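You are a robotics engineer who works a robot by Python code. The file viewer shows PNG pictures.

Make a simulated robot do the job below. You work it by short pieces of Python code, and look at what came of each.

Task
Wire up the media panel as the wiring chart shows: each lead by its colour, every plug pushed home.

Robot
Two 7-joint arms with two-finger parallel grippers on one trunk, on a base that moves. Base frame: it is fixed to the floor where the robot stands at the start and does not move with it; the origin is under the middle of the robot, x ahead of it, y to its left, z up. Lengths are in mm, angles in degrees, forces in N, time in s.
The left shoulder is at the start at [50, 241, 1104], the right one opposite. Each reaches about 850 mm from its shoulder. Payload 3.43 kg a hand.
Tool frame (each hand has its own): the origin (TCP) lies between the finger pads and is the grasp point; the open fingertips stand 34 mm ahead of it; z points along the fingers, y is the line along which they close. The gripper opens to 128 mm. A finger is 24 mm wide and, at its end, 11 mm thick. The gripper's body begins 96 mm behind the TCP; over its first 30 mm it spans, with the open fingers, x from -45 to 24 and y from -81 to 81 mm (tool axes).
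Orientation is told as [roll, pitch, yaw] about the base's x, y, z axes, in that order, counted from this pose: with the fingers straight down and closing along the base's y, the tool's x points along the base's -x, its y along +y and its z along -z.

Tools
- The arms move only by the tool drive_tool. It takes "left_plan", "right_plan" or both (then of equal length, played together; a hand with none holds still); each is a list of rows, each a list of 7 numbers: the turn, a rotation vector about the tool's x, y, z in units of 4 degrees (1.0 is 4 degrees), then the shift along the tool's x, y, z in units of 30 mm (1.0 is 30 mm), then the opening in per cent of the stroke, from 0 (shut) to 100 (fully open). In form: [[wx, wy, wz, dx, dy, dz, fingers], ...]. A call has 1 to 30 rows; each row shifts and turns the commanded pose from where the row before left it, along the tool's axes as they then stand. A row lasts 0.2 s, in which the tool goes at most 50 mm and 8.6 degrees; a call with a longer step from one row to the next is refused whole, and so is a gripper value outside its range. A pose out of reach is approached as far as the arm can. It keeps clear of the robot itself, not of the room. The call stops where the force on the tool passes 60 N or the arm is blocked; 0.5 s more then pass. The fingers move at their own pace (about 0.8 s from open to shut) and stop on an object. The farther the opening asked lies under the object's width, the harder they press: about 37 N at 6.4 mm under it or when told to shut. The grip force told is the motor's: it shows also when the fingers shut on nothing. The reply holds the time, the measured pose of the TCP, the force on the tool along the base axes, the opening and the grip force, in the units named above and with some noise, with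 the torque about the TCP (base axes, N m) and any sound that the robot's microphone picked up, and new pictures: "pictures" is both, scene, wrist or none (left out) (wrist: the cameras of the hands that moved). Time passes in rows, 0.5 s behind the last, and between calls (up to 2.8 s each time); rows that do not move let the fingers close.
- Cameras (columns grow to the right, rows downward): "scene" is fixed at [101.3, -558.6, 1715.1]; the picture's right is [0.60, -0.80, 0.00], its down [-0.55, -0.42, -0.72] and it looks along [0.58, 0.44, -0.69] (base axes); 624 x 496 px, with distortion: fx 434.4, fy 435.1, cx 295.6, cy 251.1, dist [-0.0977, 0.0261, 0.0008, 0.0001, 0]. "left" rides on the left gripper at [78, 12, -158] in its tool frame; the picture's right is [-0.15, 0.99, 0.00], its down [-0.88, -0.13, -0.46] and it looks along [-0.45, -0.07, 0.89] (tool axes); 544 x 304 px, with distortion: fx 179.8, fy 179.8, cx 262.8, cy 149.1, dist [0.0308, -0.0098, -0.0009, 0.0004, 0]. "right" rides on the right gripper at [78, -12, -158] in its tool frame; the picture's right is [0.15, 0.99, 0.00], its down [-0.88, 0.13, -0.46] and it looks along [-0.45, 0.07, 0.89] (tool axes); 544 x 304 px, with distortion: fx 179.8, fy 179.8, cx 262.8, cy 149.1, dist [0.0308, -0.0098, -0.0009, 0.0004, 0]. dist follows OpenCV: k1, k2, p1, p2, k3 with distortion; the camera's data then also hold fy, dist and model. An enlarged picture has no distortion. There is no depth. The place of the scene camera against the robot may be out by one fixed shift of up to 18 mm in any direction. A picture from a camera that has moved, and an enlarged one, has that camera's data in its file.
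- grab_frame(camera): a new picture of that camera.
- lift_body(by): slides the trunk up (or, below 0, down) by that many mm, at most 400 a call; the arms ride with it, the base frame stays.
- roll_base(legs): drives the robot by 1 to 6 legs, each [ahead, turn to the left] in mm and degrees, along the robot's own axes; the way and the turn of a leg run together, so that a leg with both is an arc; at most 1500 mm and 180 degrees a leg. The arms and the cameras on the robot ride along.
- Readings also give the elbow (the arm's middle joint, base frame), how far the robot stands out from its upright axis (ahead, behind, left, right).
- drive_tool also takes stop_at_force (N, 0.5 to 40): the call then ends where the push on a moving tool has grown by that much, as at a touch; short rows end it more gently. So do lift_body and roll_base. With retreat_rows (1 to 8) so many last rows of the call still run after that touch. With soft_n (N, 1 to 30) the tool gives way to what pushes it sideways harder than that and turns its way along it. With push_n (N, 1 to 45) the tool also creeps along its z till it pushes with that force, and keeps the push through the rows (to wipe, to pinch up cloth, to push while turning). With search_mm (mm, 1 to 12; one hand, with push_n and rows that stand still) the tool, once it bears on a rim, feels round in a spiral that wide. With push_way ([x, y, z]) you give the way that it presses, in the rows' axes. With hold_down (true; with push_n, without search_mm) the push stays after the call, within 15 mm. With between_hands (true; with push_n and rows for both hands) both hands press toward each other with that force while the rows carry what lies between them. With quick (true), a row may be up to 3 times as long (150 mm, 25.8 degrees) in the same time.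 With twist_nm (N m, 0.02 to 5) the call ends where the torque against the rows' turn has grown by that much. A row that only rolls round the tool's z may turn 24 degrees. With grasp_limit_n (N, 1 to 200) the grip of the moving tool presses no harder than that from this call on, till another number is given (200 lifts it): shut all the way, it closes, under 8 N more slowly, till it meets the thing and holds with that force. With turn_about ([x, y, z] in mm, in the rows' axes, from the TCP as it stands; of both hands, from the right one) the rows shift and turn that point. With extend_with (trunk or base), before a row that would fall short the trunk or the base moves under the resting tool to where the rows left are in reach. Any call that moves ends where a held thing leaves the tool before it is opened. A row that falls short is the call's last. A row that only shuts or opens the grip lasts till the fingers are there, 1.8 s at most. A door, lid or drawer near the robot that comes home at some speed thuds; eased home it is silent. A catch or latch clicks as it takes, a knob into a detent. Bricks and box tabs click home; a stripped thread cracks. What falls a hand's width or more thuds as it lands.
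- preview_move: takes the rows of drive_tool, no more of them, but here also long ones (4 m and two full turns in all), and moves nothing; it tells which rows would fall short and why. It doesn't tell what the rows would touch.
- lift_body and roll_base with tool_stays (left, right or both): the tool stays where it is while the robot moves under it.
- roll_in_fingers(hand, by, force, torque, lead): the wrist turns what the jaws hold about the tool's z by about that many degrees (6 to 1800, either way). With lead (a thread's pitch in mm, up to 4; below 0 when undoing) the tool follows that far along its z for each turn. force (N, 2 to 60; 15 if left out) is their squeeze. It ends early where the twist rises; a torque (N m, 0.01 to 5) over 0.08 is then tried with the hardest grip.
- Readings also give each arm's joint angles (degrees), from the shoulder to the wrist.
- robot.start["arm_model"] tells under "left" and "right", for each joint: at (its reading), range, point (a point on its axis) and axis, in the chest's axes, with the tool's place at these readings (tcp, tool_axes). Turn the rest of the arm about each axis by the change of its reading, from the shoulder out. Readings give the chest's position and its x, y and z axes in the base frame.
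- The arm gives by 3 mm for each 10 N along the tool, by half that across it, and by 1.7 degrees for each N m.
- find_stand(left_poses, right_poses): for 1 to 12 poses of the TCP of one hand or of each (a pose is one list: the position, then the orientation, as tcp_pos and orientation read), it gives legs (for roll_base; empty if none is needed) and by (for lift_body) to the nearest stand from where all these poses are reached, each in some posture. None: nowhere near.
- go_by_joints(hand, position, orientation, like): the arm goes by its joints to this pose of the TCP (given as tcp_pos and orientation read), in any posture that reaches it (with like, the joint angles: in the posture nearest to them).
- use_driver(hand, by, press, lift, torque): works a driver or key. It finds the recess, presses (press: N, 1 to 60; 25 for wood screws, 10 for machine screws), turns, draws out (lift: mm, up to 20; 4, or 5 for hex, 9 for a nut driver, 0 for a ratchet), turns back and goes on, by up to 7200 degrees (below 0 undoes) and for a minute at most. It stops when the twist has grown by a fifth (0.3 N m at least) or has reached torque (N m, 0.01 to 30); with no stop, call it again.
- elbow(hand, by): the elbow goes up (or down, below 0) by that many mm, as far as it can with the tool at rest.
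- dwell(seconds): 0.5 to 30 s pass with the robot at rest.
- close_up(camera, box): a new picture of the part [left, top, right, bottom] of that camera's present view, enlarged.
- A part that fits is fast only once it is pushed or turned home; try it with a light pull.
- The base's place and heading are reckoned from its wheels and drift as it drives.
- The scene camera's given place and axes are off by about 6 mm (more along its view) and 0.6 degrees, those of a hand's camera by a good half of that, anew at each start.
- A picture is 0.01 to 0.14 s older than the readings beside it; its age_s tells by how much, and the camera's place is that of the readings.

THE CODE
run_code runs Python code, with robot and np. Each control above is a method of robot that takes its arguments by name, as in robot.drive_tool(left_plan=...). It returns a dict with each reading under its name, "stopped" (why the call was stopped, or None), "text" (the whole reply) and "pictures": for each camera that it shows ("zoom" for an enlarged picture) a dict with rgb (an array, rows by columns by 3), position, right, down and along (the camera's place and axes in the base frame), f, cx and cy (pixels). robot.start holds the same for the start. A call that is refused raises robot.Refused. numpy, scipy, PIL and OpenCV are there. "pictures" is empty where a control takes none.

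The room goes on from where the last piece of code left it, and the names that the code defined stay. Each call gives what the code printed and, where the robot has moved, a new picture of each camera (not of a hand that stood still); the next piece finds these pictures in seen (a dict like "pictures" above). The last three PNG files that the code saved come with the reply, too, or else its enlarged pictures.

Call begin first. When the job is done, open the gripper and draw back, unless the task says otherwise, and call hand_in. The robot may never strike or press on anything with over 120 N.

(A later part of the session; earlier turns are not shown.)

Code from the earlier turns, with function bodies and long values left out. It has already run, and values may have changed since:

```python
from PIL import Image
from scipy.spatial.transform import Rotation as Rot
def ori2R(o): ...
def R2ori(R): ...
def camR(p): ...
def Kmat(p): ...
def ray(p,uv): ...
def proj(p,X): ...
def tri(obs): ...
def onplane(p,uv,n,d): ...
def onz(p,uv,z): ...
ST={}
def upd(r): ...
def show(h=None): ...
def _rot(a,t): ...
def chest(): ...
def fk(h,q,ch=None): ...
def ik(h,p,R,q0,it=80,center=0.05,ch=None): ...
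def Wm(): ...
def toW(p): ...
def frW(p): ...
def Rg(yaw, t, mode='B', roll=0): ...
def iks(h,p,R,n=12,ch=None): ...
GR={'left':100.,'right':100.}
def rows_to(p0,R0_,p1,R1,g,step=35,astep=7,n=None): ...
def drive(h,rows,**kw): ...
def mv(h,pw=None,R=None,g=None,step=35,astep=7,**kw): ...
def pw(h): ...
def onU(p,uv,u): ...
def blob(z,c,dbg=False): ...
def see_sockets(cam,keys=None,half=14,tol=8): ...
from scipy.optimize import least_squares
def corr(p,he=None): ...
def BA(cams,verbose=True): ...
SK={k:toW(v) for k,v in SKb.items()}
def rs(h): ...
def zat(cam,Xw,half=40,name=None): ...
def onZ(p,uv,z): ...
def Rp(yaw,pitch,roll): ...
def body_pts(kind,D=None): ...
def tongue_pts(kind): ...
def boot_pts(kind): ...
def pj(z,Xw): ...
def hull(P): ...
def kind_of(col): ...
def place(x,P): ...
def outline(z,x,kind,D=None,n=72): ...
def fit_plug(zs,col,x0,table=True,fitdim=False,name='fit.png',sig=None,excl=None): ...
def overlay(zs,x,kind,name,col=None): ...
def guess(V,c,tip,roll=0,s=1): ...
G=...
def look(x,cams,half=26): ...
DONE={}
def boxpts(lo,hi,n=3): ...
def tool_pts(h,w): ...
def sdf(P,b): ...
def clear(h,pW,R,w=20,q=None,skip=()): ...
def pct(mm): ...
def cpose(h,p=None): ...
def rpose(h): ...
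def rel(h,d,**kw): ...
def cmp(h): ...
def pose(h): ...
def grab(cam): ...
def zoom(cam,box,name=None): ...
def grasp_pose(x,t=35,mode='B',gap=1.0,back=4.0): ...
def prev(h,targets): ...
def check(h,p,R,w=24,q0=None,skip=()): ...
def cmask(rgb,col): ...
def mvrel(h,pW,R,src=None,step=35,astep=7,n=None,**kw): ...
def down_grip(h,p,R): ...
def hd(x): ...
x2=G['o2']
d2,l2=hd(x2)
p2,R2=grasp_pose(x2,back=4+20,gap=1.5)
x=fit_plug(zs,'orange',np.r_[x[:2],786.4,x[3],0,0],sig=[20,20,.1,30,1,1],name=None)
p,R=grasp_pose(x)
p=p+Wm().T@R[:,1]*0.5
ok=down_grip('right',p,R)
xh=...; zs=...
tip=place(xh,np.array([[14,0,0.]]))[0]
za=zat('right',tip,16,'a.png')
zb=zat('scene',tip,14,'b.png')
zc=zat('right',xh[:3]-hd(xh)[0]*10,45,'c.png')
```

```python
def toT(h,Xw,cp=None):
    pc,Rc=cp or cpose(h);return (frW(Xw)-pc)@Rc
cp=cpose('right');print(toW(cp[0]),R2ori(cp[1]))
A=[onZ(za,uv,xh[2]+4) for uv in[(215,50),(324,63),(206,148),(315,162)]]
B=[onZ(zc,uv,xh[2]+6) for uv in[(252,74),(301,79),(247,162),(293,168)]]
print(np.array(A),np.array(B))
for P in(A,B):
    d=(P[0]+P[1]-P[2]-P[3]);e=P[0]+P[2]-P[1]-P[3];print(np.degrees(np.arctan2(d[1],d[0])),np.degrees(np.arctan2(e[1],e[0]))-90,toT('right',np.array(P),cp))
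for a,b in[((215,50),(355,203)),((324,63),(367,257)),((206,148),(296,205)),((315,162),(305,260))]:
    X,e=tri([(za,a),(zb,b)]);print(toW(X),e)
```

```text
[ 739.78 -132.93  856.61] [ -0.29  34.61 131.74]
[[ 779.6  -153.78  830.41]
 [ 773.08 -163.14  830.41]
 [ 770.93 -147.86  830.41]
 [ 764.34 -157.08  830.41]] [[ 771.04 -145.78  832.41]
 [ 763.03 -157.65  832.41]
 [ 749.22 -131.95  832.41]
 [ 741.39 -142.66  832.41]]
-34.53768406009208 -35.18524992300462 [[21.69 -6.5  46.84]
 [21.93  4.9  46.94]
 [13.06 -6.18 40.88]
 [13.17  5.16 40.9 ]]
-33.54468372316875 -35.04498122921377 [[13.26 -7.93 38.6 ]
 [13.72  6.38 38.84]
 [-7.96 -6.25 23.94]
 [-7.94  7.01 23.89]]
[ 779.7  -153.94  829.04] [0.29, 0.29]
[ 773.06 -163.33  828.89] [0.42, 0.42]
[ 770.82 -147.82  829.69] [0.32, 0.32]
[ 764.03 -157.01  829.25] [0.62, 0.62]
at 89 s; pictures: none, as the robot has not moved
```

```python
HELD={}
def set_held(h,x,col,src=None):
    pc,Rc=src or pose(h)
    HELD[h]=dict(col=col,p=Rc.T@(frW(x[:3])-pc),R=Rc.T@Wm()@Rp(*x[3:6]))
def held_x(h,src=None):
    pc,Rc=src or pose(h);H=HELD[h];R=Wm().T@Rc@H['R'];e=Rot.from_matrix(R).as_euler('ZYX',degrees=True)
    return np.r_[toW(pc+Rc@H['p']),e[0],-e[1],e[2]]
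def tool_for(h,x):
    H=HELD[h];R=Wm()@Rp(*x[3:6])@H['R'].T;return np.array(x[:3])-toW(R@H['p']),R
def nose(col): return 24.6 if kind_of(col)=='flat' else 21.7
def pre_x(k,col,gap,roll=0): return np.r_[SK[k]-[nose(col)+gap,0,0],0,0,roll]
c=np.array([771.9,-155.5,829.3]);xh=np.r_[c,-34.6,-1,0];xh[:3]=c-Rp(*xh[3:])@[17.9,0,4]
pa=pose('right');set_held('right',xh,'orange',((pa[0]+cp[0])/2,pa[1]));print(HELD['right'])
p,R=tool_for('right',pre_x('S2','orange',12));check('right',p,R,14)
mv('right',p+[-25,-10,-30],R,step=15,astep=5);mv('right',p,R,step=15)
mv('right',p,R)
xh=held_x('right');print(xh,SK['S2'])
zs=[zat(c,SK['S2']-[15,0,0],28) for c in('right','scene','left')];overlay(zs,xh,'flat','fit.png')
```

```text
{'col': 'orange', 'p': array([ 0.27, -0.1 , 37.3 ]), 'R': array([[ 0.81, -0.02,  0.58],
       [-0.03, -1.  , -0.  ],
       [ 0.58, -0.01, -0.81]])}
right q [  99.   29.  -98.   95. -116.   72.   72.] err 0.0 margin 43 elbow [ 462. -354. 1146.] [(42, 'fing', 'panel'), (71, 'cam', 'panel'), (79, 'body', 'panel')]
[774.2  -97.98 906.06  -0.17   0.31   0.37] [810.09 -98.75 904.75]
Traceback (most recent call last):
  File "code44", line 19, in <module>
    zs=[zat(c,SK['S2']-[15,0,0],28) for c in('right','scene','left')];overlay(zs,xh,'flat','fit.png')
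        ~~~^^^^^^^^^^^^^^^^^^^^^^^^
  File "code22", line 18, in zat
    return corr(zoom(cam,box,name))
                ~~~~^^^^^^^^^^^^^^
  File "code31", line 11, in zoom
    p=robot.close_up(camera=cam,box=[float(x) for x in box])['pictures']['zoom'];p['cam']=cam
      ~~~~~~~~~~~~~~^^^^^^^^^^^^^^^^^^^^^^^^^^^^^^^^^^^^^^^^
Refused: -19.894693656249316 is not a number from 0 to 304
at 92 s; pictures: scene, right, 451_zoom.png, 453_zoom.png
```

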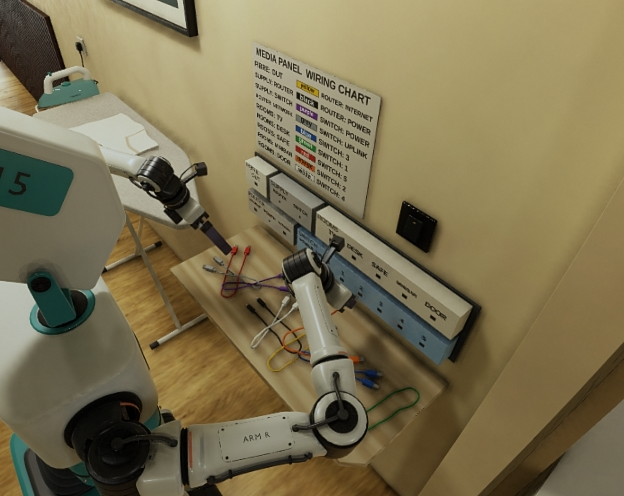

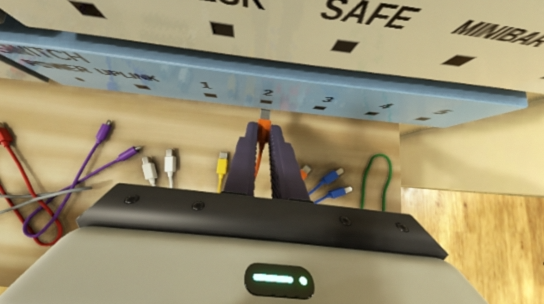

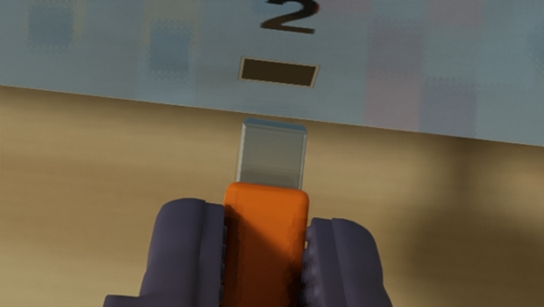

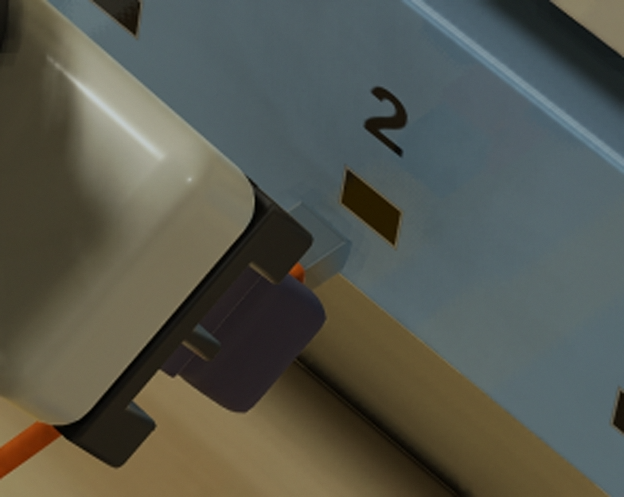

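```python
OFF={}
def register(cam,maxn=7,skip=()):
    V=corr(grab(cam));H,Wd=V['rgb'].shape[:2];L=[]
    ks=sorted([k for k in SK if k not in DONE and k not in skip],key=lambda k:np.linalg.norm(frW(SK[k])-V['position']))
    for k in ks:
        X=frW(SK[k]);c=(X-V['position'])@camR(V)
        if c[2]<50 or np.hypot(c[0],c[1])/c[2]>1.45: continue
        u,v=proj(V,X)[0]
        if not(26<u<Wd-26 and 15<v<H-15): continue
        z=corr(zoom(cam,[u-26,v-15,u+26,v+15]));b=blob(z,proj(z,X)[0])
        if b is None or b[0]/z['f']*c[2]>3.5: continue
        L.append((k,z,np.array(b[1:3])))
        if len(L)>=maxn: break
    def res(d):
        return np.concatenate([np.cross(frW(SK[k])-z['position']-d[:3],Rot.from_rotvec(np.radians(d[3:])).apply(ray(z,uv)[1])) for k,z,uv in L]+[np.zeros(0)])
    s=least_squares(lambda d:np.r_[res(d)/.1,d/np.array([1,1,1,.1,.1,.1])],np.zeros(6),loss='cauchy',f_scale=2)
    print('reg',cam,[l[0] for l in L],s.x,'res',np.abs(res(s.x)).max().round(2) if L else None)
    OFF[cam]=(s.x,V['position'].copy());return s.x
def reg(z):
    cam=z['cam']
    if cam not in OFF or np.linalg.norm(OFF[cam][1]-z['position'])>.35: return z
    d=OFF[cam][0];q=dict(z);q['position']=z['position']+d[:3]
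    q['right'],q['down'],q['along']=(Rot.from_rotvec(np.radians(d[3:])).as_matrix()@camR(z)).T;return q
def rcpose(h):
    # tool pose that goes with the registered camera
    V=grab(h);p,R=cpose(h,V);C=corr(V);d=OFF[h][0];Q=Rot.from_rotvec(np.radians(d[3:])).as_matrix()
    return C['position']+d[:3]+Q@(p-C['position']),Q@R
register('right')
tip=SK['S2']-[12,0,0]
za=reg(zat('right',tip,17,'a.png'));zb=zat('scene',tip,15,'b.png')
print(toW(rcpose('right')[0]),pw('right'))
```

```text
reg right ['DESK', 'SAFE', 'MINI', 'S2', 'S1', 'S3', 'UP'] [-0.06 -0.24 -1.39 -0.03  0.04  0.07] res 0.05
[752.33 -98.48 934.95] [752.12 -97.71 936.11]
at 92 s; pictures: a.png, b.png
```

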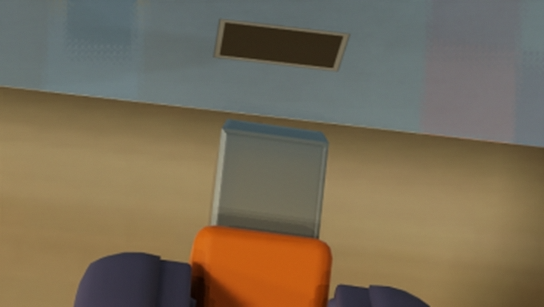

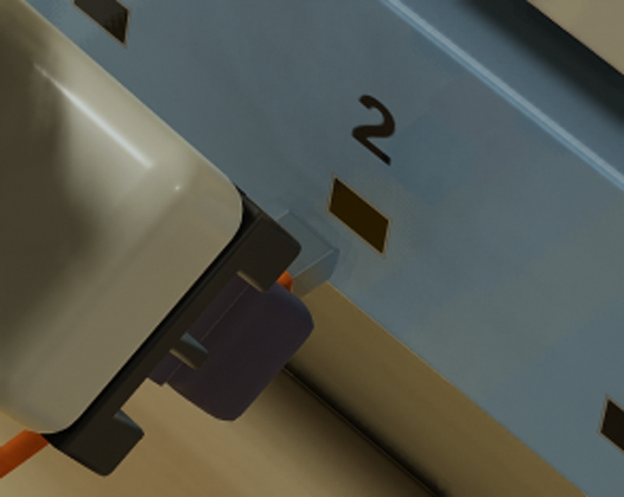

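```python
P=[]
for a,b in[((222,128),(289,211)),((329,140),(333,249))]:
    X,e=tri([(za,a),(zb,b)]);P.append(toW(X));print(toW(X)-SK['S2'],e)
print(toT('right',np.array(P),rcpose('right')))
print([onU(za,uv,SK['S2'][0])-SK['S2'] for uv in[(224,24),(344,37),(335,67),(218,54)]])
print(held_x('right',rcpose('right'))-np.r_[SK['S2'],0,0,0])
```

```text
[-12.35   5.79   4.99] [0.04, 0.04]
[-12.86  -5.72   5.66] [0.32, 0.32]
[[21.88 -6.5  46.98]
 [22.17  5.01 46.23]]
[array([0.  , 6.59, 3.89]), array([ 0.  , -6.69,  4.14]), array([ 0.  , -6.74, -4.31]), array([ 0.  ,  6.72, -4.45])]
[-35.7    0.06   0.13  -0.04   0.26   0.39]
at 92 s; pictures: none, as the robot has not moved
```

```python
def F(h,s=0.5):
    r=upd(robot.dwell(seconds=s));return toW(r[h+'_mean force'])
F0=F('right');print(F0)
rel('right',[8,0,-0.8],step=3)
for i in range(6):
    r=rel('right',[3,0,0],step=1,stop_at_force=10)
    st=r['stopped']
    print(i,(held_x('right')[:3]-SK['S2']+[24.6,0,0]).round(1),toW(r['right_contact_force']),F('right'))
    if st: print(r['text']);break
za=zat('right',SK['S2']-[8,0,0],17,'a.png');zb=zat('scene',SK['S2']-[8,0,0],15,'b.png')
```

```text
[ 0.13 -0.05  0.03]
0 [-1.1 -0.8 -0.9] [ 0.17  0.14 -0.1 ] [ 0.4   0.02 -0.54]
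1 [ 0.8  0.4 -1.2] [-1.71  0.35  0.3 ] [-1.37  1.11 -0.92]
2 [ 3.5  0.2 -1.1] [-4.51  1.5  -0.3 ] [-4.24  1.62 -0.31]
3 [ 6.  -0.2 -0.9] [-4.3   0.01 -1.8 ] [-4.61  1.3  -1.5 ]
4 [ 7.3 -1.  -1.5] [-8.84 -0.24 -0.1 ] [-8.59  0.58 -0.2 ]
5 [11.  -0.4 -0.5] [-8.74  1.21 -0.8 ] [-8.14  0.64 -0.39]
at 103 s; pictures: scene, right, a.png, b.png
```

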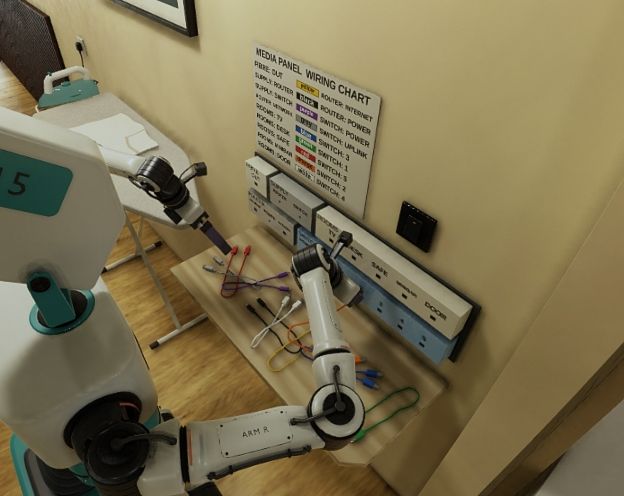

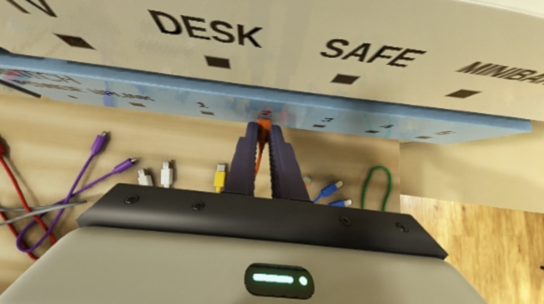

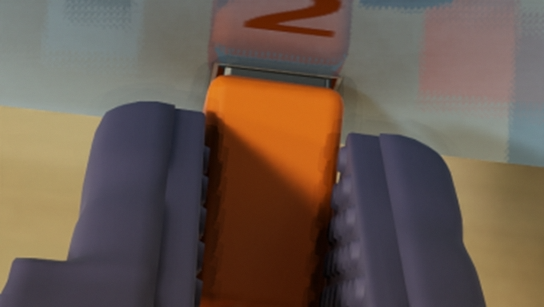

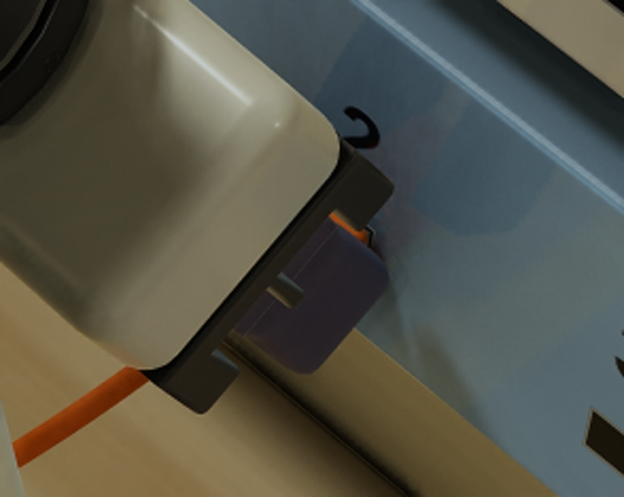

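```python
for i in range(6):
    r=rel('right',[1.2,0,0],step=.6)
    f=F('right')
    print(i,(held_x('right')[:3]-SK['S2']+[24.6,0,0]).round(1),f,[l for l in r['text'].split('\n') if 'heard' in l or 'sound' in l or 'click' in l], [k for k in r if k not in robot.start])
    if f[0]<-20: break
za=zat('right',SK['S2']-[8,0,0],17,'a.png');zb=zat('scene',SK['S2']-[8,0,0],15,'b.png')
```

```text
0 [11.8 -0.4 -1.2] [-8.43  1.18 -0.58] [] ["right joints allow a turn about the tool's z of"]
1 [11.8 -0.9 -0.8] [-11.55   0.7   -0.21] [] ["right joints allow a turn about the tool's z of"]
2 [12.3 -0.8 -0.5] [-13.03   0.36   0.01] [] ["right joints allow a turn about the tool's z of"]
3 [12.5 -0.9 -0.8] [-14.86   0.85   0.04] [] ["right joints allow a turn about the tool's z of"]
4 [12.6 -0.4 -1. ] [-18.05   0.09   1.41] [] ["right joints allow a turn about the tool's z of"]
5 [12.7 -0.3 -1.1] [-21.12  -0.41   0.65] [] ["right joints allow a turn about the tool's z of"]
at 109 s; pictures: scene, a.png, b.png
```

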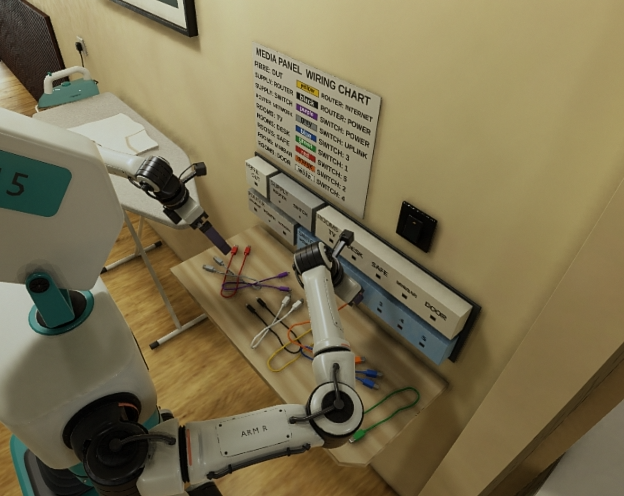

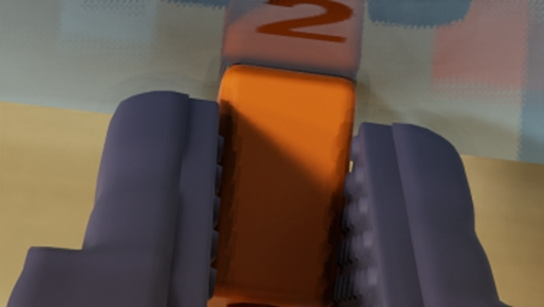

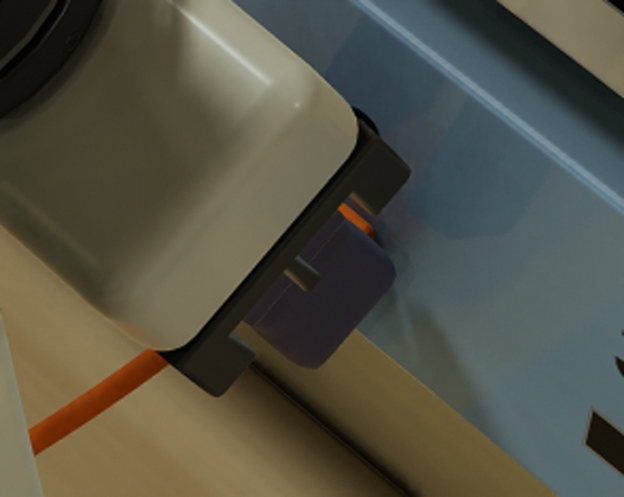

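```python
for d in(-7,-1.5,-1):
    rel('right',[d,0,0],step=2);f=F('right');print(d,(held_x('right')[:3]-SK['S2']+[24.6,0,0]).round(1),f)
    if f[0]>2: break
zat('right',SK['S2']-[8,0,0],17,'a.png')
for d in(8,-5.5):
    rel('right',[d,0,0],step=2);f=F('right');print(d,(held_x('right')[:3]-SK['S2']+[24.6,0,0]).round(1),f)
GR['right']=pct(30);drive('right',[[0,0,0,0,0,0,GR['right']]]*2)
rel('right',[-22,0,30],step=10)
DONE['S2']='orange'
zat('right',SK['S2']-[12,0,0],22,'b.png');zat('scene',SK['S2']-[12,0,0],25,'c.png');
```

```text
-7 [12.9 -0.6 -0.8] [-4.91  0.79 -2.32]
-1.5 [12.9 -0.3 -1.1] [-1.94  1.05 -2.73]
-1 [12.3 -0.2 -1. ] [ 1.39  1.94 -3.05]
8 [12.4 -0.5 -1.1] [-17.14   0.53  -0.87]
-5.5 [12.2 -0.  -1.1] [-5.    1.   -1.11]
at 118 s; pictures: scene, right, a.png, b.png, c.png
```

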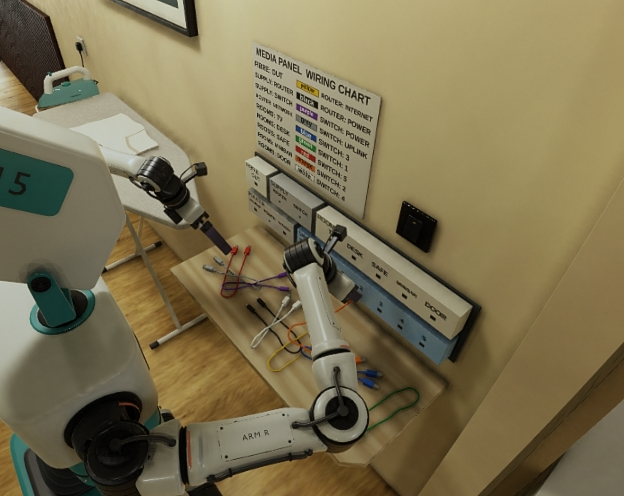

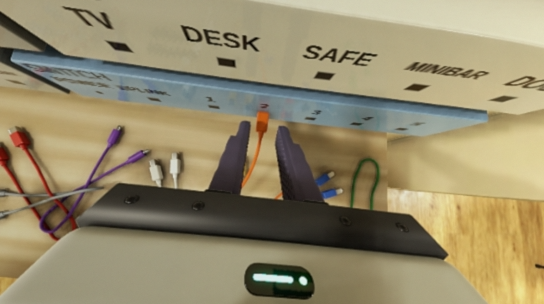

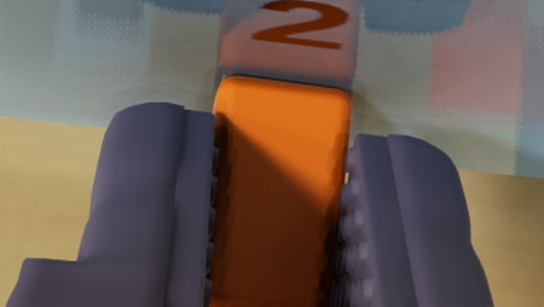

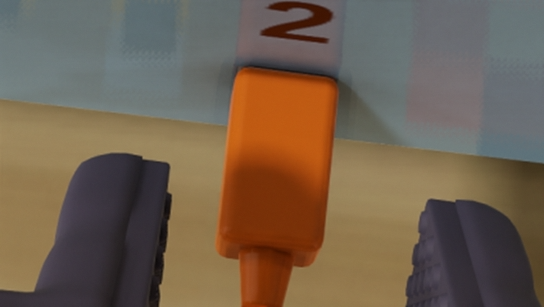

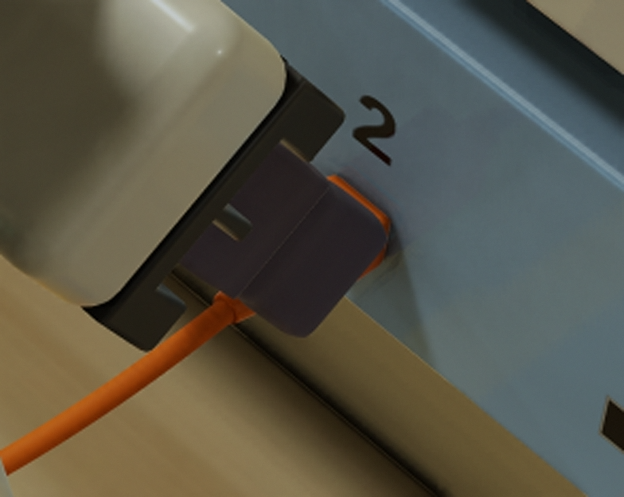

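```python
PARK={'right':([430,-430,1020],(0,5)),'left':([520,330,1050],(0,15))}
def park(h):
    p=pw(h)
    if p[0]>680: mv(h,[670,p[1],max(p[2]+30,1000)])
    mv(h,PARK[h][0],Rg(*PARK[h][1]),step=45)
park('right');show('right')
zat('scene',[690,-130,830],170,'a.png');
x=fit_plug([zat('scene',SK['S2']-[12,0,0],22)],'orange',np.r_[SK['S2']-[12.6,0,0],0,0,0],table=False,sig=[5,.1,.1,3,3,3]);print(x[:3]-SK['S2'])
```

```text
right [332.8, -511.1, 1020.9] [0.0, 5.2, 168.1] F [0.3, 0.2, 0.4] w 29.5 g 0.0 q [87.3, 96.0, -56.2, 118.2, -76.1, 112.2, 23.1]
orange x [797.3 -98.9 904.7  -0.4   1.7   3.3] low 898.0 med 0.07 inl 1.0 
[-12.76  -0.16  -0.01]
at 121 s; pictures: scene, right, a.png, fit.png
```

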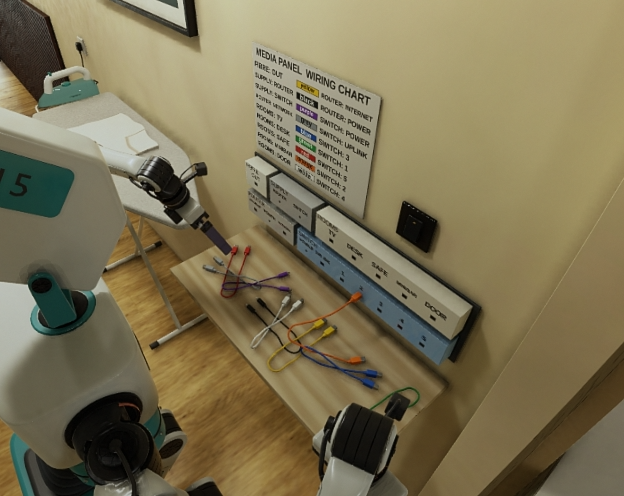

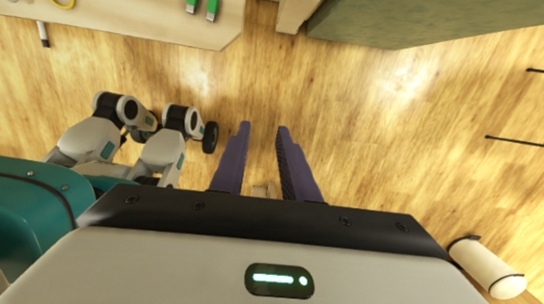

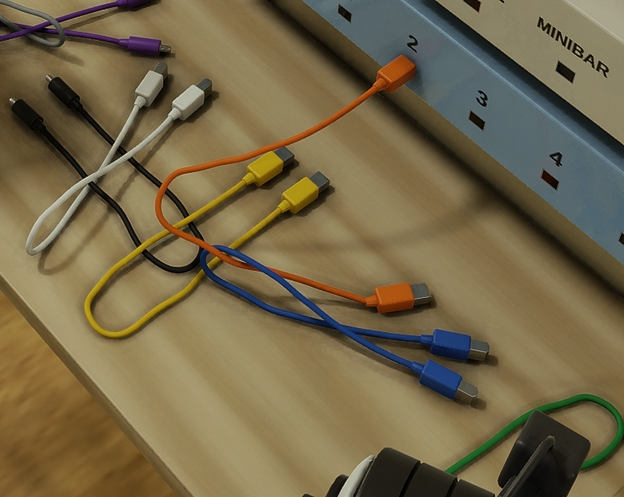

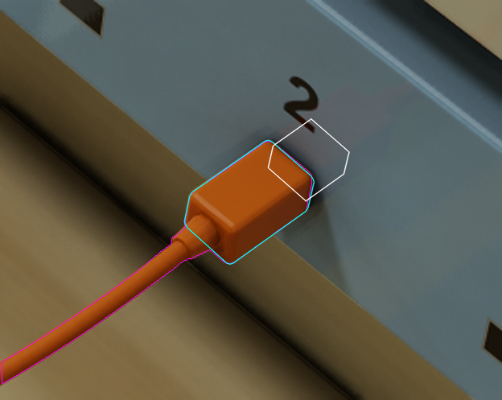

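```python
mv('right',[600,-300,980],Rg(-20,25,'B'),step=45)
for k,nm in(('b1','a.png'),('b2','b.png')):
    G[k]=fit_plug(look(G[k],['right','left']),'blue',G[k],name=nm)
p,R=grasp_pose(G['b2']);q=check('right',p,R)
set_held('right',G['b2'],'blue',(frW(p),R))
for roll in(0,180):
    pi,Ri=tool_for('right',pre_x('TV','blue',0,roll));print(roll,Wm().T@Ri[:,2]);check('right',pi,Ri,12,q0=[90,40,-80,100,-100,30,40])
```

```text
!! off target by 3.2 mm 0.3 deg [83.5, 64.5, -64.8, 121.1, -106.5, 100.4, 69.2]
blue x [ 732.7 -234.1  785.5  -50.8    0.3   91.2] low 777.8 med 0.18 inl 0.78 
blue x [ 706.7 -247.8  788.   -69.5   -4.2   83. ] low 779.1 med 0.17 inl 0.86 
right q [  92.   22. -111.   82. -113.   92.  130.] err 0.0 margin 23 elbow [ 477. -325. 1109.] [(21, 'fing', 'table'), (32, 'body', 'pl_S2'), (47, 'body', 'panel')]
0 [ 0.63 -0.77 -0.09]
right q [  87.  -23. -116.   26. -149.  108.   19.] err 164.2 margin 0 elbow [ 469.  -86. 1086.] [(31, 'fing', 'panel'), (59, 'cam', 'panel'), (68, 'fore', 'panel')]
180 [0.63 0.77 0.09]
right q [ 47.  34. -52.  94. -68.   9.  39.] err 0.0 margin 50 elbow [ 384. -381.  935.] [(31, 'fing', 'panel'), (54, 'body', 'pl_S2'), (59, 'cam', 'panel')]
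at 123 s; pictures: scene, right, a.png, b.png
```

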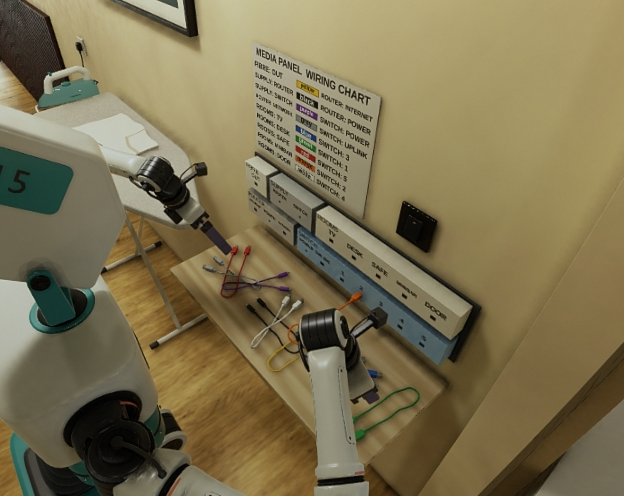

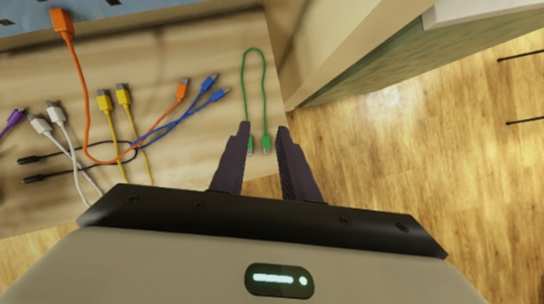

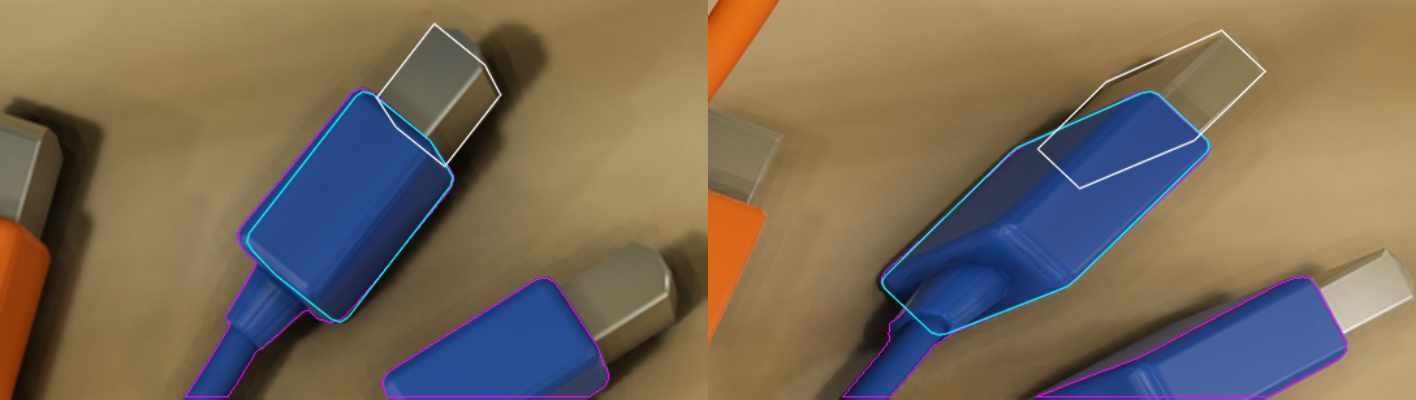

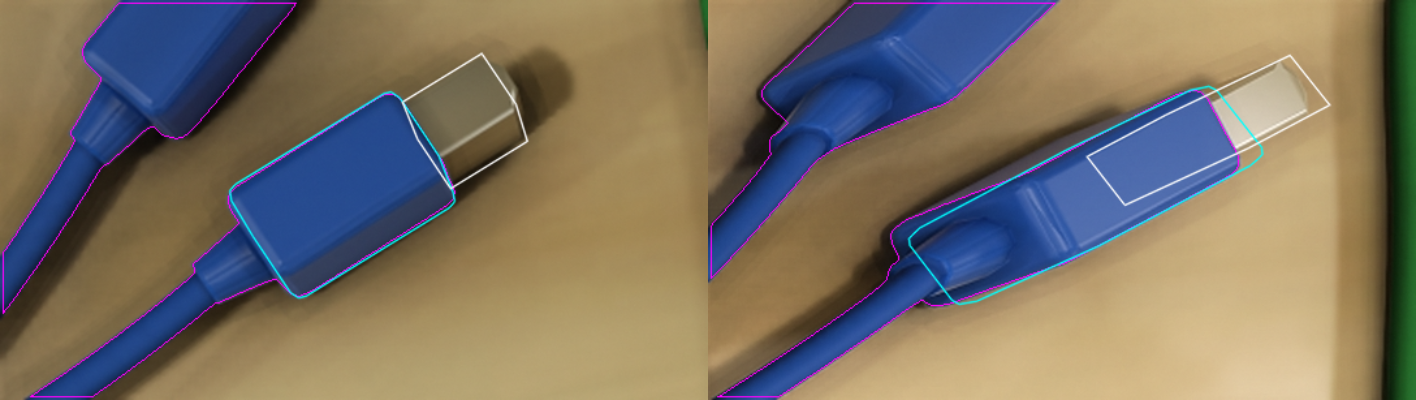

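```python
MID={'right':-0.5,'left':0.}
def refit(h,x,col,name='fit.png',half=26,free=False):
    x=np.array(x,float)
    return fit_plug([zat(h,x[:3],half)],col,x,sig=[20,20,.1,30,.3,4 if kind_of(col)=='flat' else .01],table=False,name=name)
def approach(h,x,col,opening,t=35,back=4,side=0,hi=60):
    p,R=grasp_pose(x,t,back=back);GR[h]=pct(opening)
    mv(h,p+[0,0,hi],R);mv(h,p+[0,0,26],R)
    x=refit(h,x,col,None);p,R=grasp_pose(x,t,back=back);p=p-Wm().T@R[:,1]*MID[h]+hd(x)[1]*side
    mvrel(h,p+[0,0,19],R);mvrel(h,p+[0,0,19],R,src=(cpose(h)[0],pose(h)[1]))
    x=refit(h,x,col);p,R=grasp_pose(x,t,back=back);p=p-Wm().T@R[:,1]*MID[h]+hd(x)[1]*side
    print('to go',(p-toW(cpose(h)[0])).round(1),'w',ST[h+'_gripper_width'],ST[h+'_joint angles'])
    return x,p,R
x=G['b2'].copy();x[2]=788.5;x[4]=-2;x[5]=90
x,p,R=approach('right',x,'blue',18,back=-10)
zat('left',x[:3],45,'a.png');
```

```text
!! off target by 3.1 mm 0.3 deg [87.7, 26.5, -93.4, 83.0, -120.8, 104.9, 121.1]
blue x [ 706.9 -245.9  788.5  -69.5   -2.    92.6] low 780.4 med 0.05 inl 1.0 
blue x [ 707.2 -246.4  788.5  -69.9   -2.    93.2] low 780.3 med 0.07 inl 0.97 
to go [  0.5  -2.4 -19.4] w 17.5 [83.7, 26.4, -94.9, 82.6, -123.5, 101.3, 123.2]
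at 127 s; pictures: scene, right, fit.png, a.png
```

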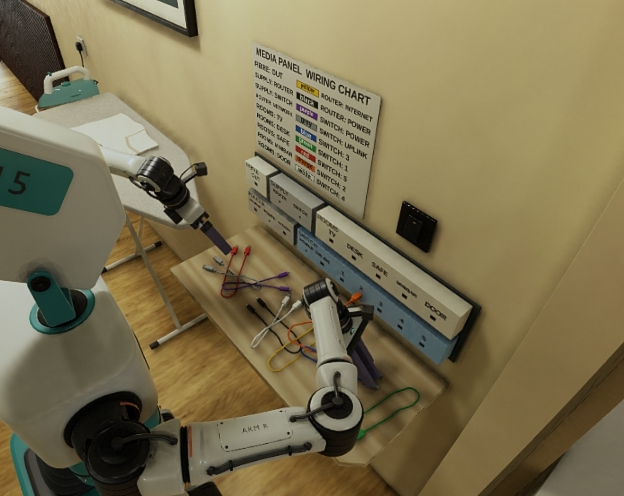

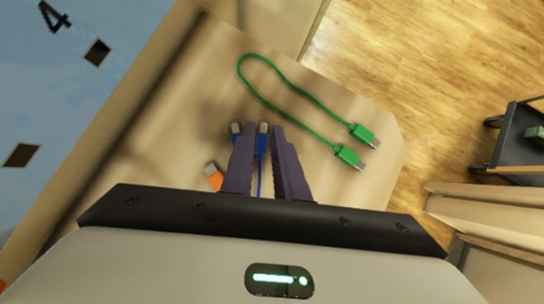

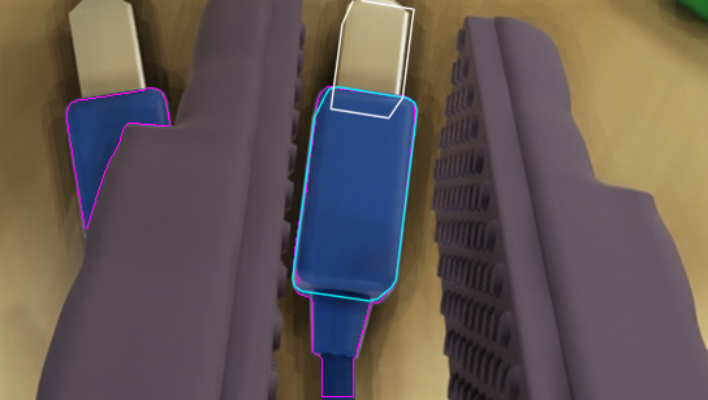

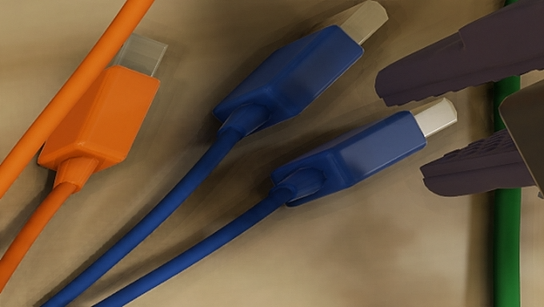

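```python
def open_to(h,mm):
    GR[h]=pct(mm);drive(h,[[0,0,0,0,0,0,GR[h]]]*2)
mvrel('right',p+[0,0,17],R)
ok=down_grip('right',p,R)
if ok:
    d,l=hd(x)
    rel('right',[0,0,2]);rel('right',-l*22-d*6,step=6);rel('right',[0,0,-2]);open_to('right',22);rel('right',[0,0,25],step=10)
    x[:3]+=-l*22-d*6
    x,p,R=approach('right',x,'blue',20,hi=30)
```

```text
STOP stopped in row 7 (right hand): the force on the tool changed by as much as was asked; the commanded pose now lies on the row's line, as far along as the tool got
touch at [-0.84 -1.08 -0.12] [0.0, 1.1, 0.5]
grip 12.0 37.0 [0.2, -0.2, -0.1]
blue x [ 685.  -249.7  788.5  -80.1   -2.    94.2] low 780.3 med 0.05 inl 0.97 
blue x [ 685.1 -250.8  788.5  -80.    -2.    91.8] low 780.4 med 0.04 inl 1.0 
to go [ -0.6  -0.4 -17.5] w 19.7 [85.4, 23.5, -97.8, 80.5, -117.1, 104.8, 134.8]
at 139 s; pictures: scene, right, fit.png
```

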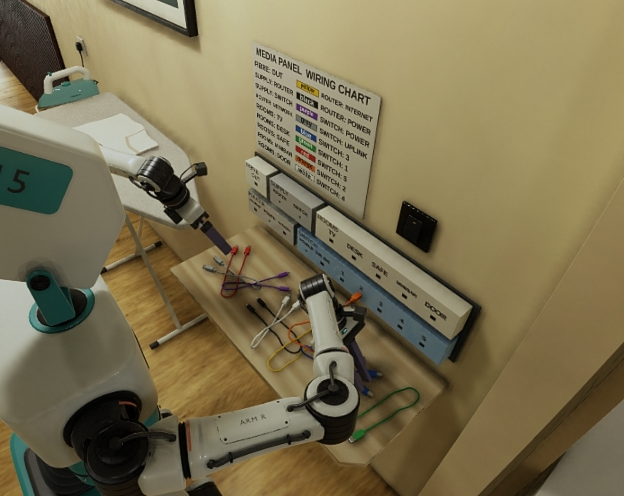

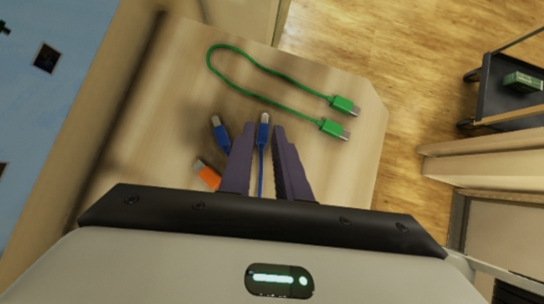

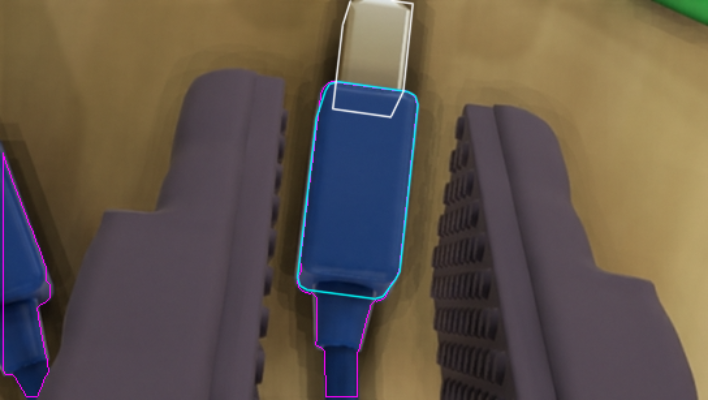

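```python
def grip_and_measure(h,x,col,p,R,lift=30):
    mvrel(h,p+[0,0,17],R)
    if not down_grip(h,p,R): return None
    # at the grasp the tool stands 0.8 mm over the touch
    pc,Rc=cpose(h);dz=toW(pc)[2]-(p[2]-0.3)
    xx=x.copy();xx[2]+=dz
    if kind_of(col)=='flat': xx[5]=round(xx[5]/90)*90
    xx=fit_plug([zat(h,xx[:3],26)],col,xx,sig=[20,20,.02,30,.1,.1],table=False,name='held.png')
    set_held(h,xx,col,(pc,Rc))
    print('in hand',HELD[h]['p'],'axis',HELD[h]['R'][:,0].round(3))
    rel(h,[0,0,lift],step=10);return xx
xx=grip_and_measure('right',x,'blue',p,R,40)
xh=held_x('right');print(xh)
zs=look(xh,['right','scene'],30);overlay(zs,xh,'flat','fit.png')
```

```text
STOP stopped in row 7 (right hand): the force on the tool changed by as much as was asked; the commanded pose now lies on the row's line, as far along as the tool got
touch at [-0.02 -0.45 -1.43] [-0.4, 0.5, -0.1]
grip 11.5 36.7 [-0.9, 0.3, 1.1]
blue x [ 684.  -250.4  789.1  -79.9   -2.    87.5] low 781.0 med 0.19 inl 0.83 
in hand [ 0.37 -0.07 33.49] axis [ 0.8 -0.   0.6]
[ 685.11 -251.15  827.81  -80.     -2.08   87.53]
at 146 s; pictures: scene, right, held.png, fit.png
```

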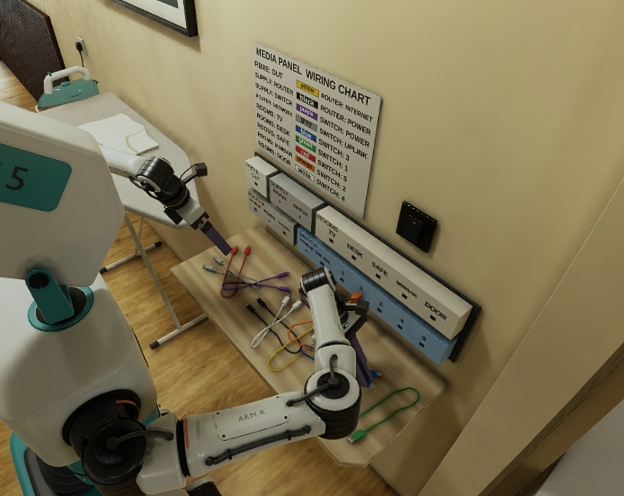

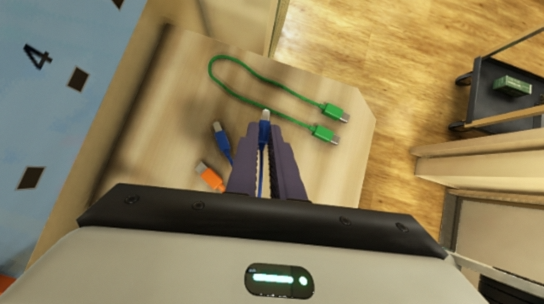

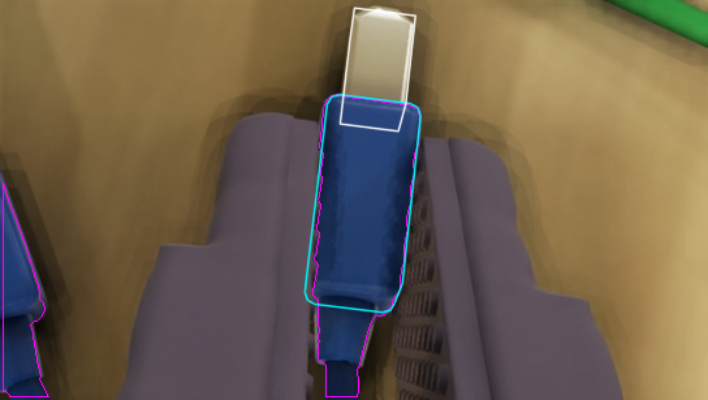

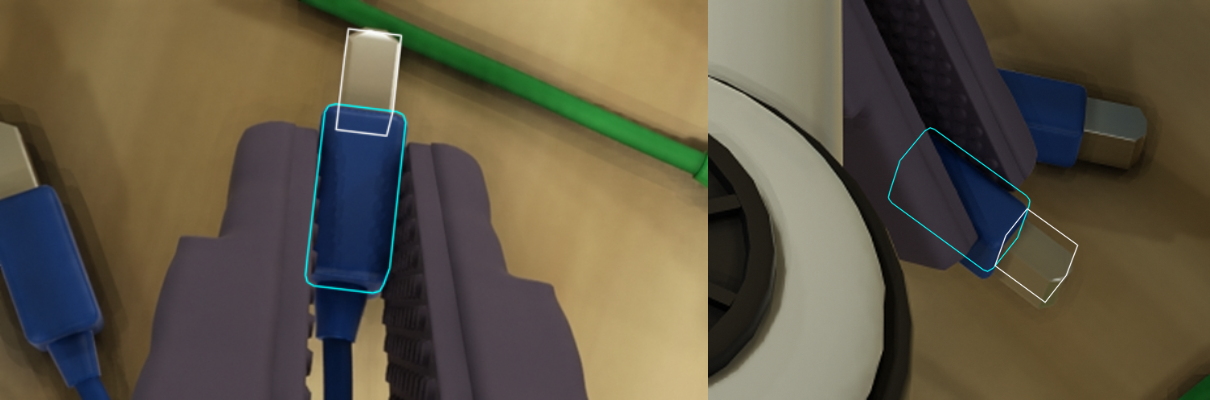

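```python
def fix_roll(h):
    # the pads set the plug's roll
    H=HELD[h];a=H['R'][:,0];k=1 if abs(H['R'][1,1])>abs(H['R'][1,2]) else 2
    b=np.array([0,np.sign(H['R'][1,k]),0.]);b-=a*(a@b);b/=np.linalg.norm(b)
    H['R']=np.c_[a,b,np.cross(a,b)] if k==1 else np.c_[a,np.cross(b,a),b]
fix_roll('right')
def carry(h,xs,dry=False,**kw):
    T=[tool_for(h,x) for x in xs];q=None
    for p,R in T: q=check(h,p,R,14,q0=q)
    print(prev(h,T))
    if dry: return
    for p,R in T:
        r=mv(h,p,R,**dict(dict(step=20,astep=6),**kw))
        if r['stopped']: break
    print(h,held_x(h).round(1),toW(ST[h+'_contact_force']),ST[h+'_gripper_width'],ST[h+'_joint angles'])
way=[[690,-235,900,-60,0,90],[700,-170,970,-15,0,100],[725,-90,1000,0,0,140],[745,-20,1005,0,0,180]]
carry('right',way,dry=True)
carry('right',way[:2])
```

```text
right q [ 109.   26. -114.   96. -105.   95.  126.] err 0.0 margin 20 elbow [ 459. -341. 1196.] [(79, 'body', 'panel'), (96, 'body', 'pl_S2'), (100, 'fing', 'panel')]
right q [ 105.   47.  -95.  116. -114.   79.   89.] err 0.0 margin 28 elbow [ 400. -433. 1171.] [(109, 'fing', 'panel'), (122, 'fing', 'pl_S2'), (147, 'body', 'panel')]
right q [ 82.  58. -75. 111. -98.  40.  71.] err 0.0 margin 33 elbow [ 360. -471. 1092.] [(89, 'fing', 'panel'), (103, 'fing', 'pl_S2'), (121, 'cam', 'panel')]
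right q [ 50.  47. -58. 104. -66.  10.  42.] err 0.0 margin 40 elbow [ 360. -435.  978.] [(69, 'fing', 'panel'), (88, 'fing', 'pl_S2'), (90, 'cam', 'panel')]
every row is in reach
right q [ 109.   26. -114.   96. -105.   95.  126.] err 0.0 margin 20 elbow [ 459. -341. 1196.] [(79, 'body', 'panel'), (96, 'body', 'pl_S2'), (100, 'fing', 'panel')]
right q [ 105.   47.  -95.  116. -114.   79.   89.] err 0.0 margin 28 elbow [ 400. -433. 1171.] [(109, 'fing', 'panel'), (122, 'fing', 'pl_S2'), (147, 'body', 'panel')]
every row is in reach
right [ 699.2 -170.3  970.7  -14.7    0.2  100. ] [ 0.22 -0.57 -0.4 ] 11.5 [108.7, 46.6, -97.2, 116.2, -112.0, 77.2, 89.1]
at 149 s; pictures: scene, right
```

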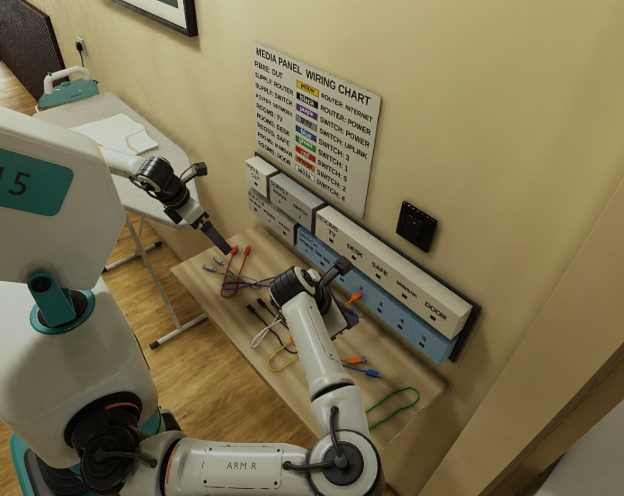

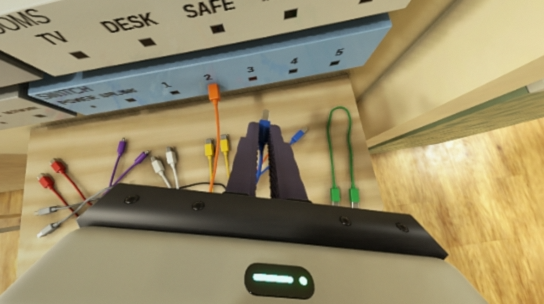

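```python
mv('left',[660,170,1040],Rg(-35,55,'B'))
carry('right',way[2:])
Image.fromarray(grab('left')['rgb']).resize((1088,608),Image.LANCZOS).save('a.png')
```

```text
right q [ 84.  58. -76. 111. -97.  41.  72.] err 0.0 margin 33 elbow [ 360. -472. 1090.] [(89, 'fing', 'panel'), (103, 'fing', 'pl_S2'), (121, 'cam', 'panel')]
right q [ 53.  48. -59. 104. -67.  10.  44.] err 0.0 margin 40 elbow [ 362. -438.  979.] [(69, 'fing', 'panel'), (88, 'fing', 'pl_S2'), (90, 'cam', 'panel')]
every row is in reach
right [ 744.7  -20.7 1004.4   -0.3   -0.2  179.8] [-0.2  -0.04 -0.9 ] 11.5 [53.8, 48.5, -61.6, 104.1, -65.4, 8.2, 43.4]
at 155 s; pictures: scene, right, left, a.png
```

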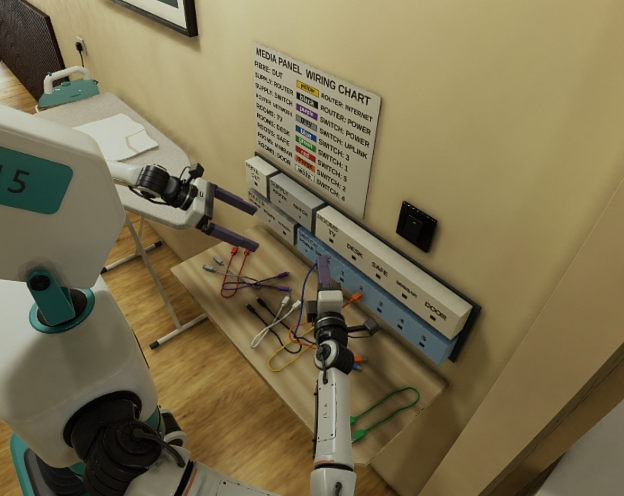

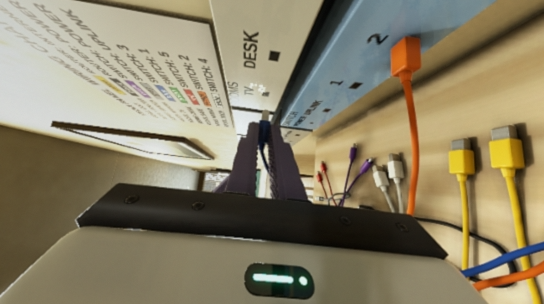

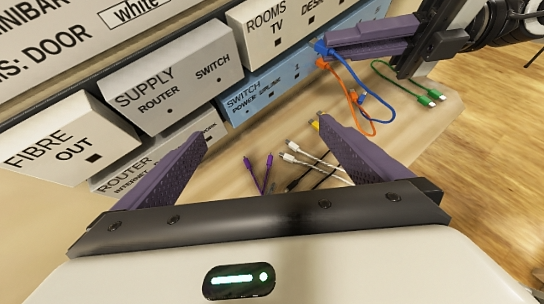

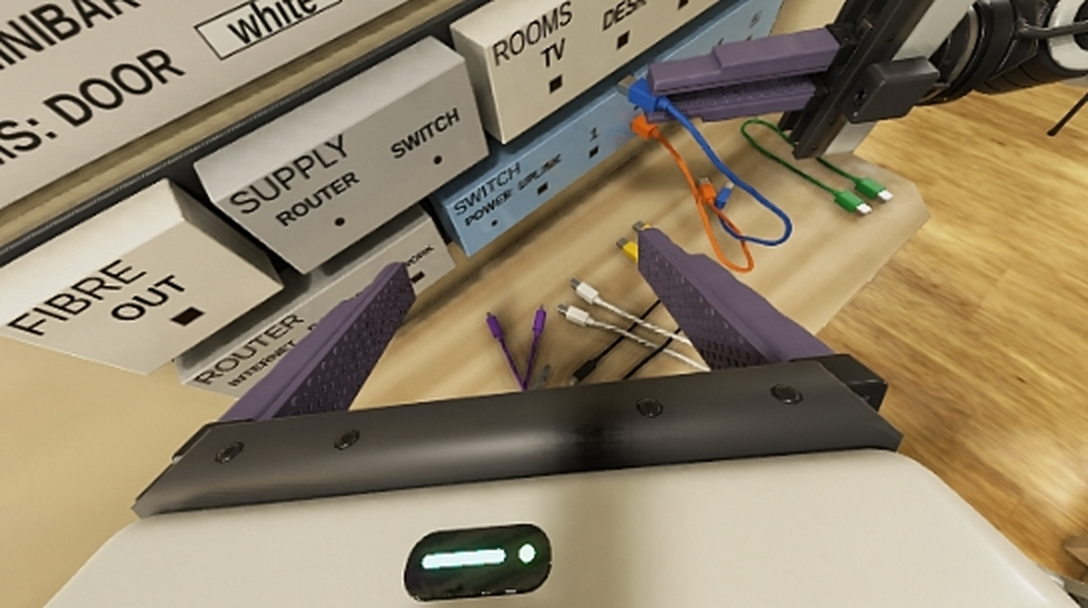

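```python
def preinsert(h,k,roll=0,gap=10,cams=('scene',),half=24):
    col=HELD[h]['col']
    p,R=tool_for(h,pre_x(k,col,gap,roll));check(h,p,R,14)
    mv(h,p,R,step=12,astep=4);mv(h,p,R)
    register(h)
    xh=held_x(h,rcpose(h));print('held rel',(xh-pre_x(k,col,0,0)).round(1))
    zs=[reg(zat(h,SK[k]-[gap+10,0,0],half))]
    for c in cams:
        if c!='scene': register(c)
        zs.append(reg(zat(c,SK[k]-[gap+10,0,0],half)))
    overlay(zs,xh,kind_of(col),'fit.png');return xh,zs
xh,zs=preinsert('right','TV',180,cams=('left','scene'))
```

```text
right q [ 59.  40. -66.  96. -66.   7.  44.] err 0.0 margin 48 elbow [ 397. -408.  987.] [(39, 'fing', 'panel'), (59, 'body', 'pl_S2'), (60, 'cam', 'panel')]
reg right ['DESK', 'S1', 'UP', 'SP', 'NET'] [ 0.41  0.69 -0.2  -0.09  0.03  0.13] res 0.1
held rel [-11.1  -1.2   0.1  -0.2  -0.2 179.7]
reg left ['SR', 'SS', 'OUT', 'TV', 'SP', 'DESK', 'UP'] [ 0.53  0.38  0.71 -0.03 -0.03  0.01] res 0.08
at 158 s; pictures: scene, right, fit.png
```

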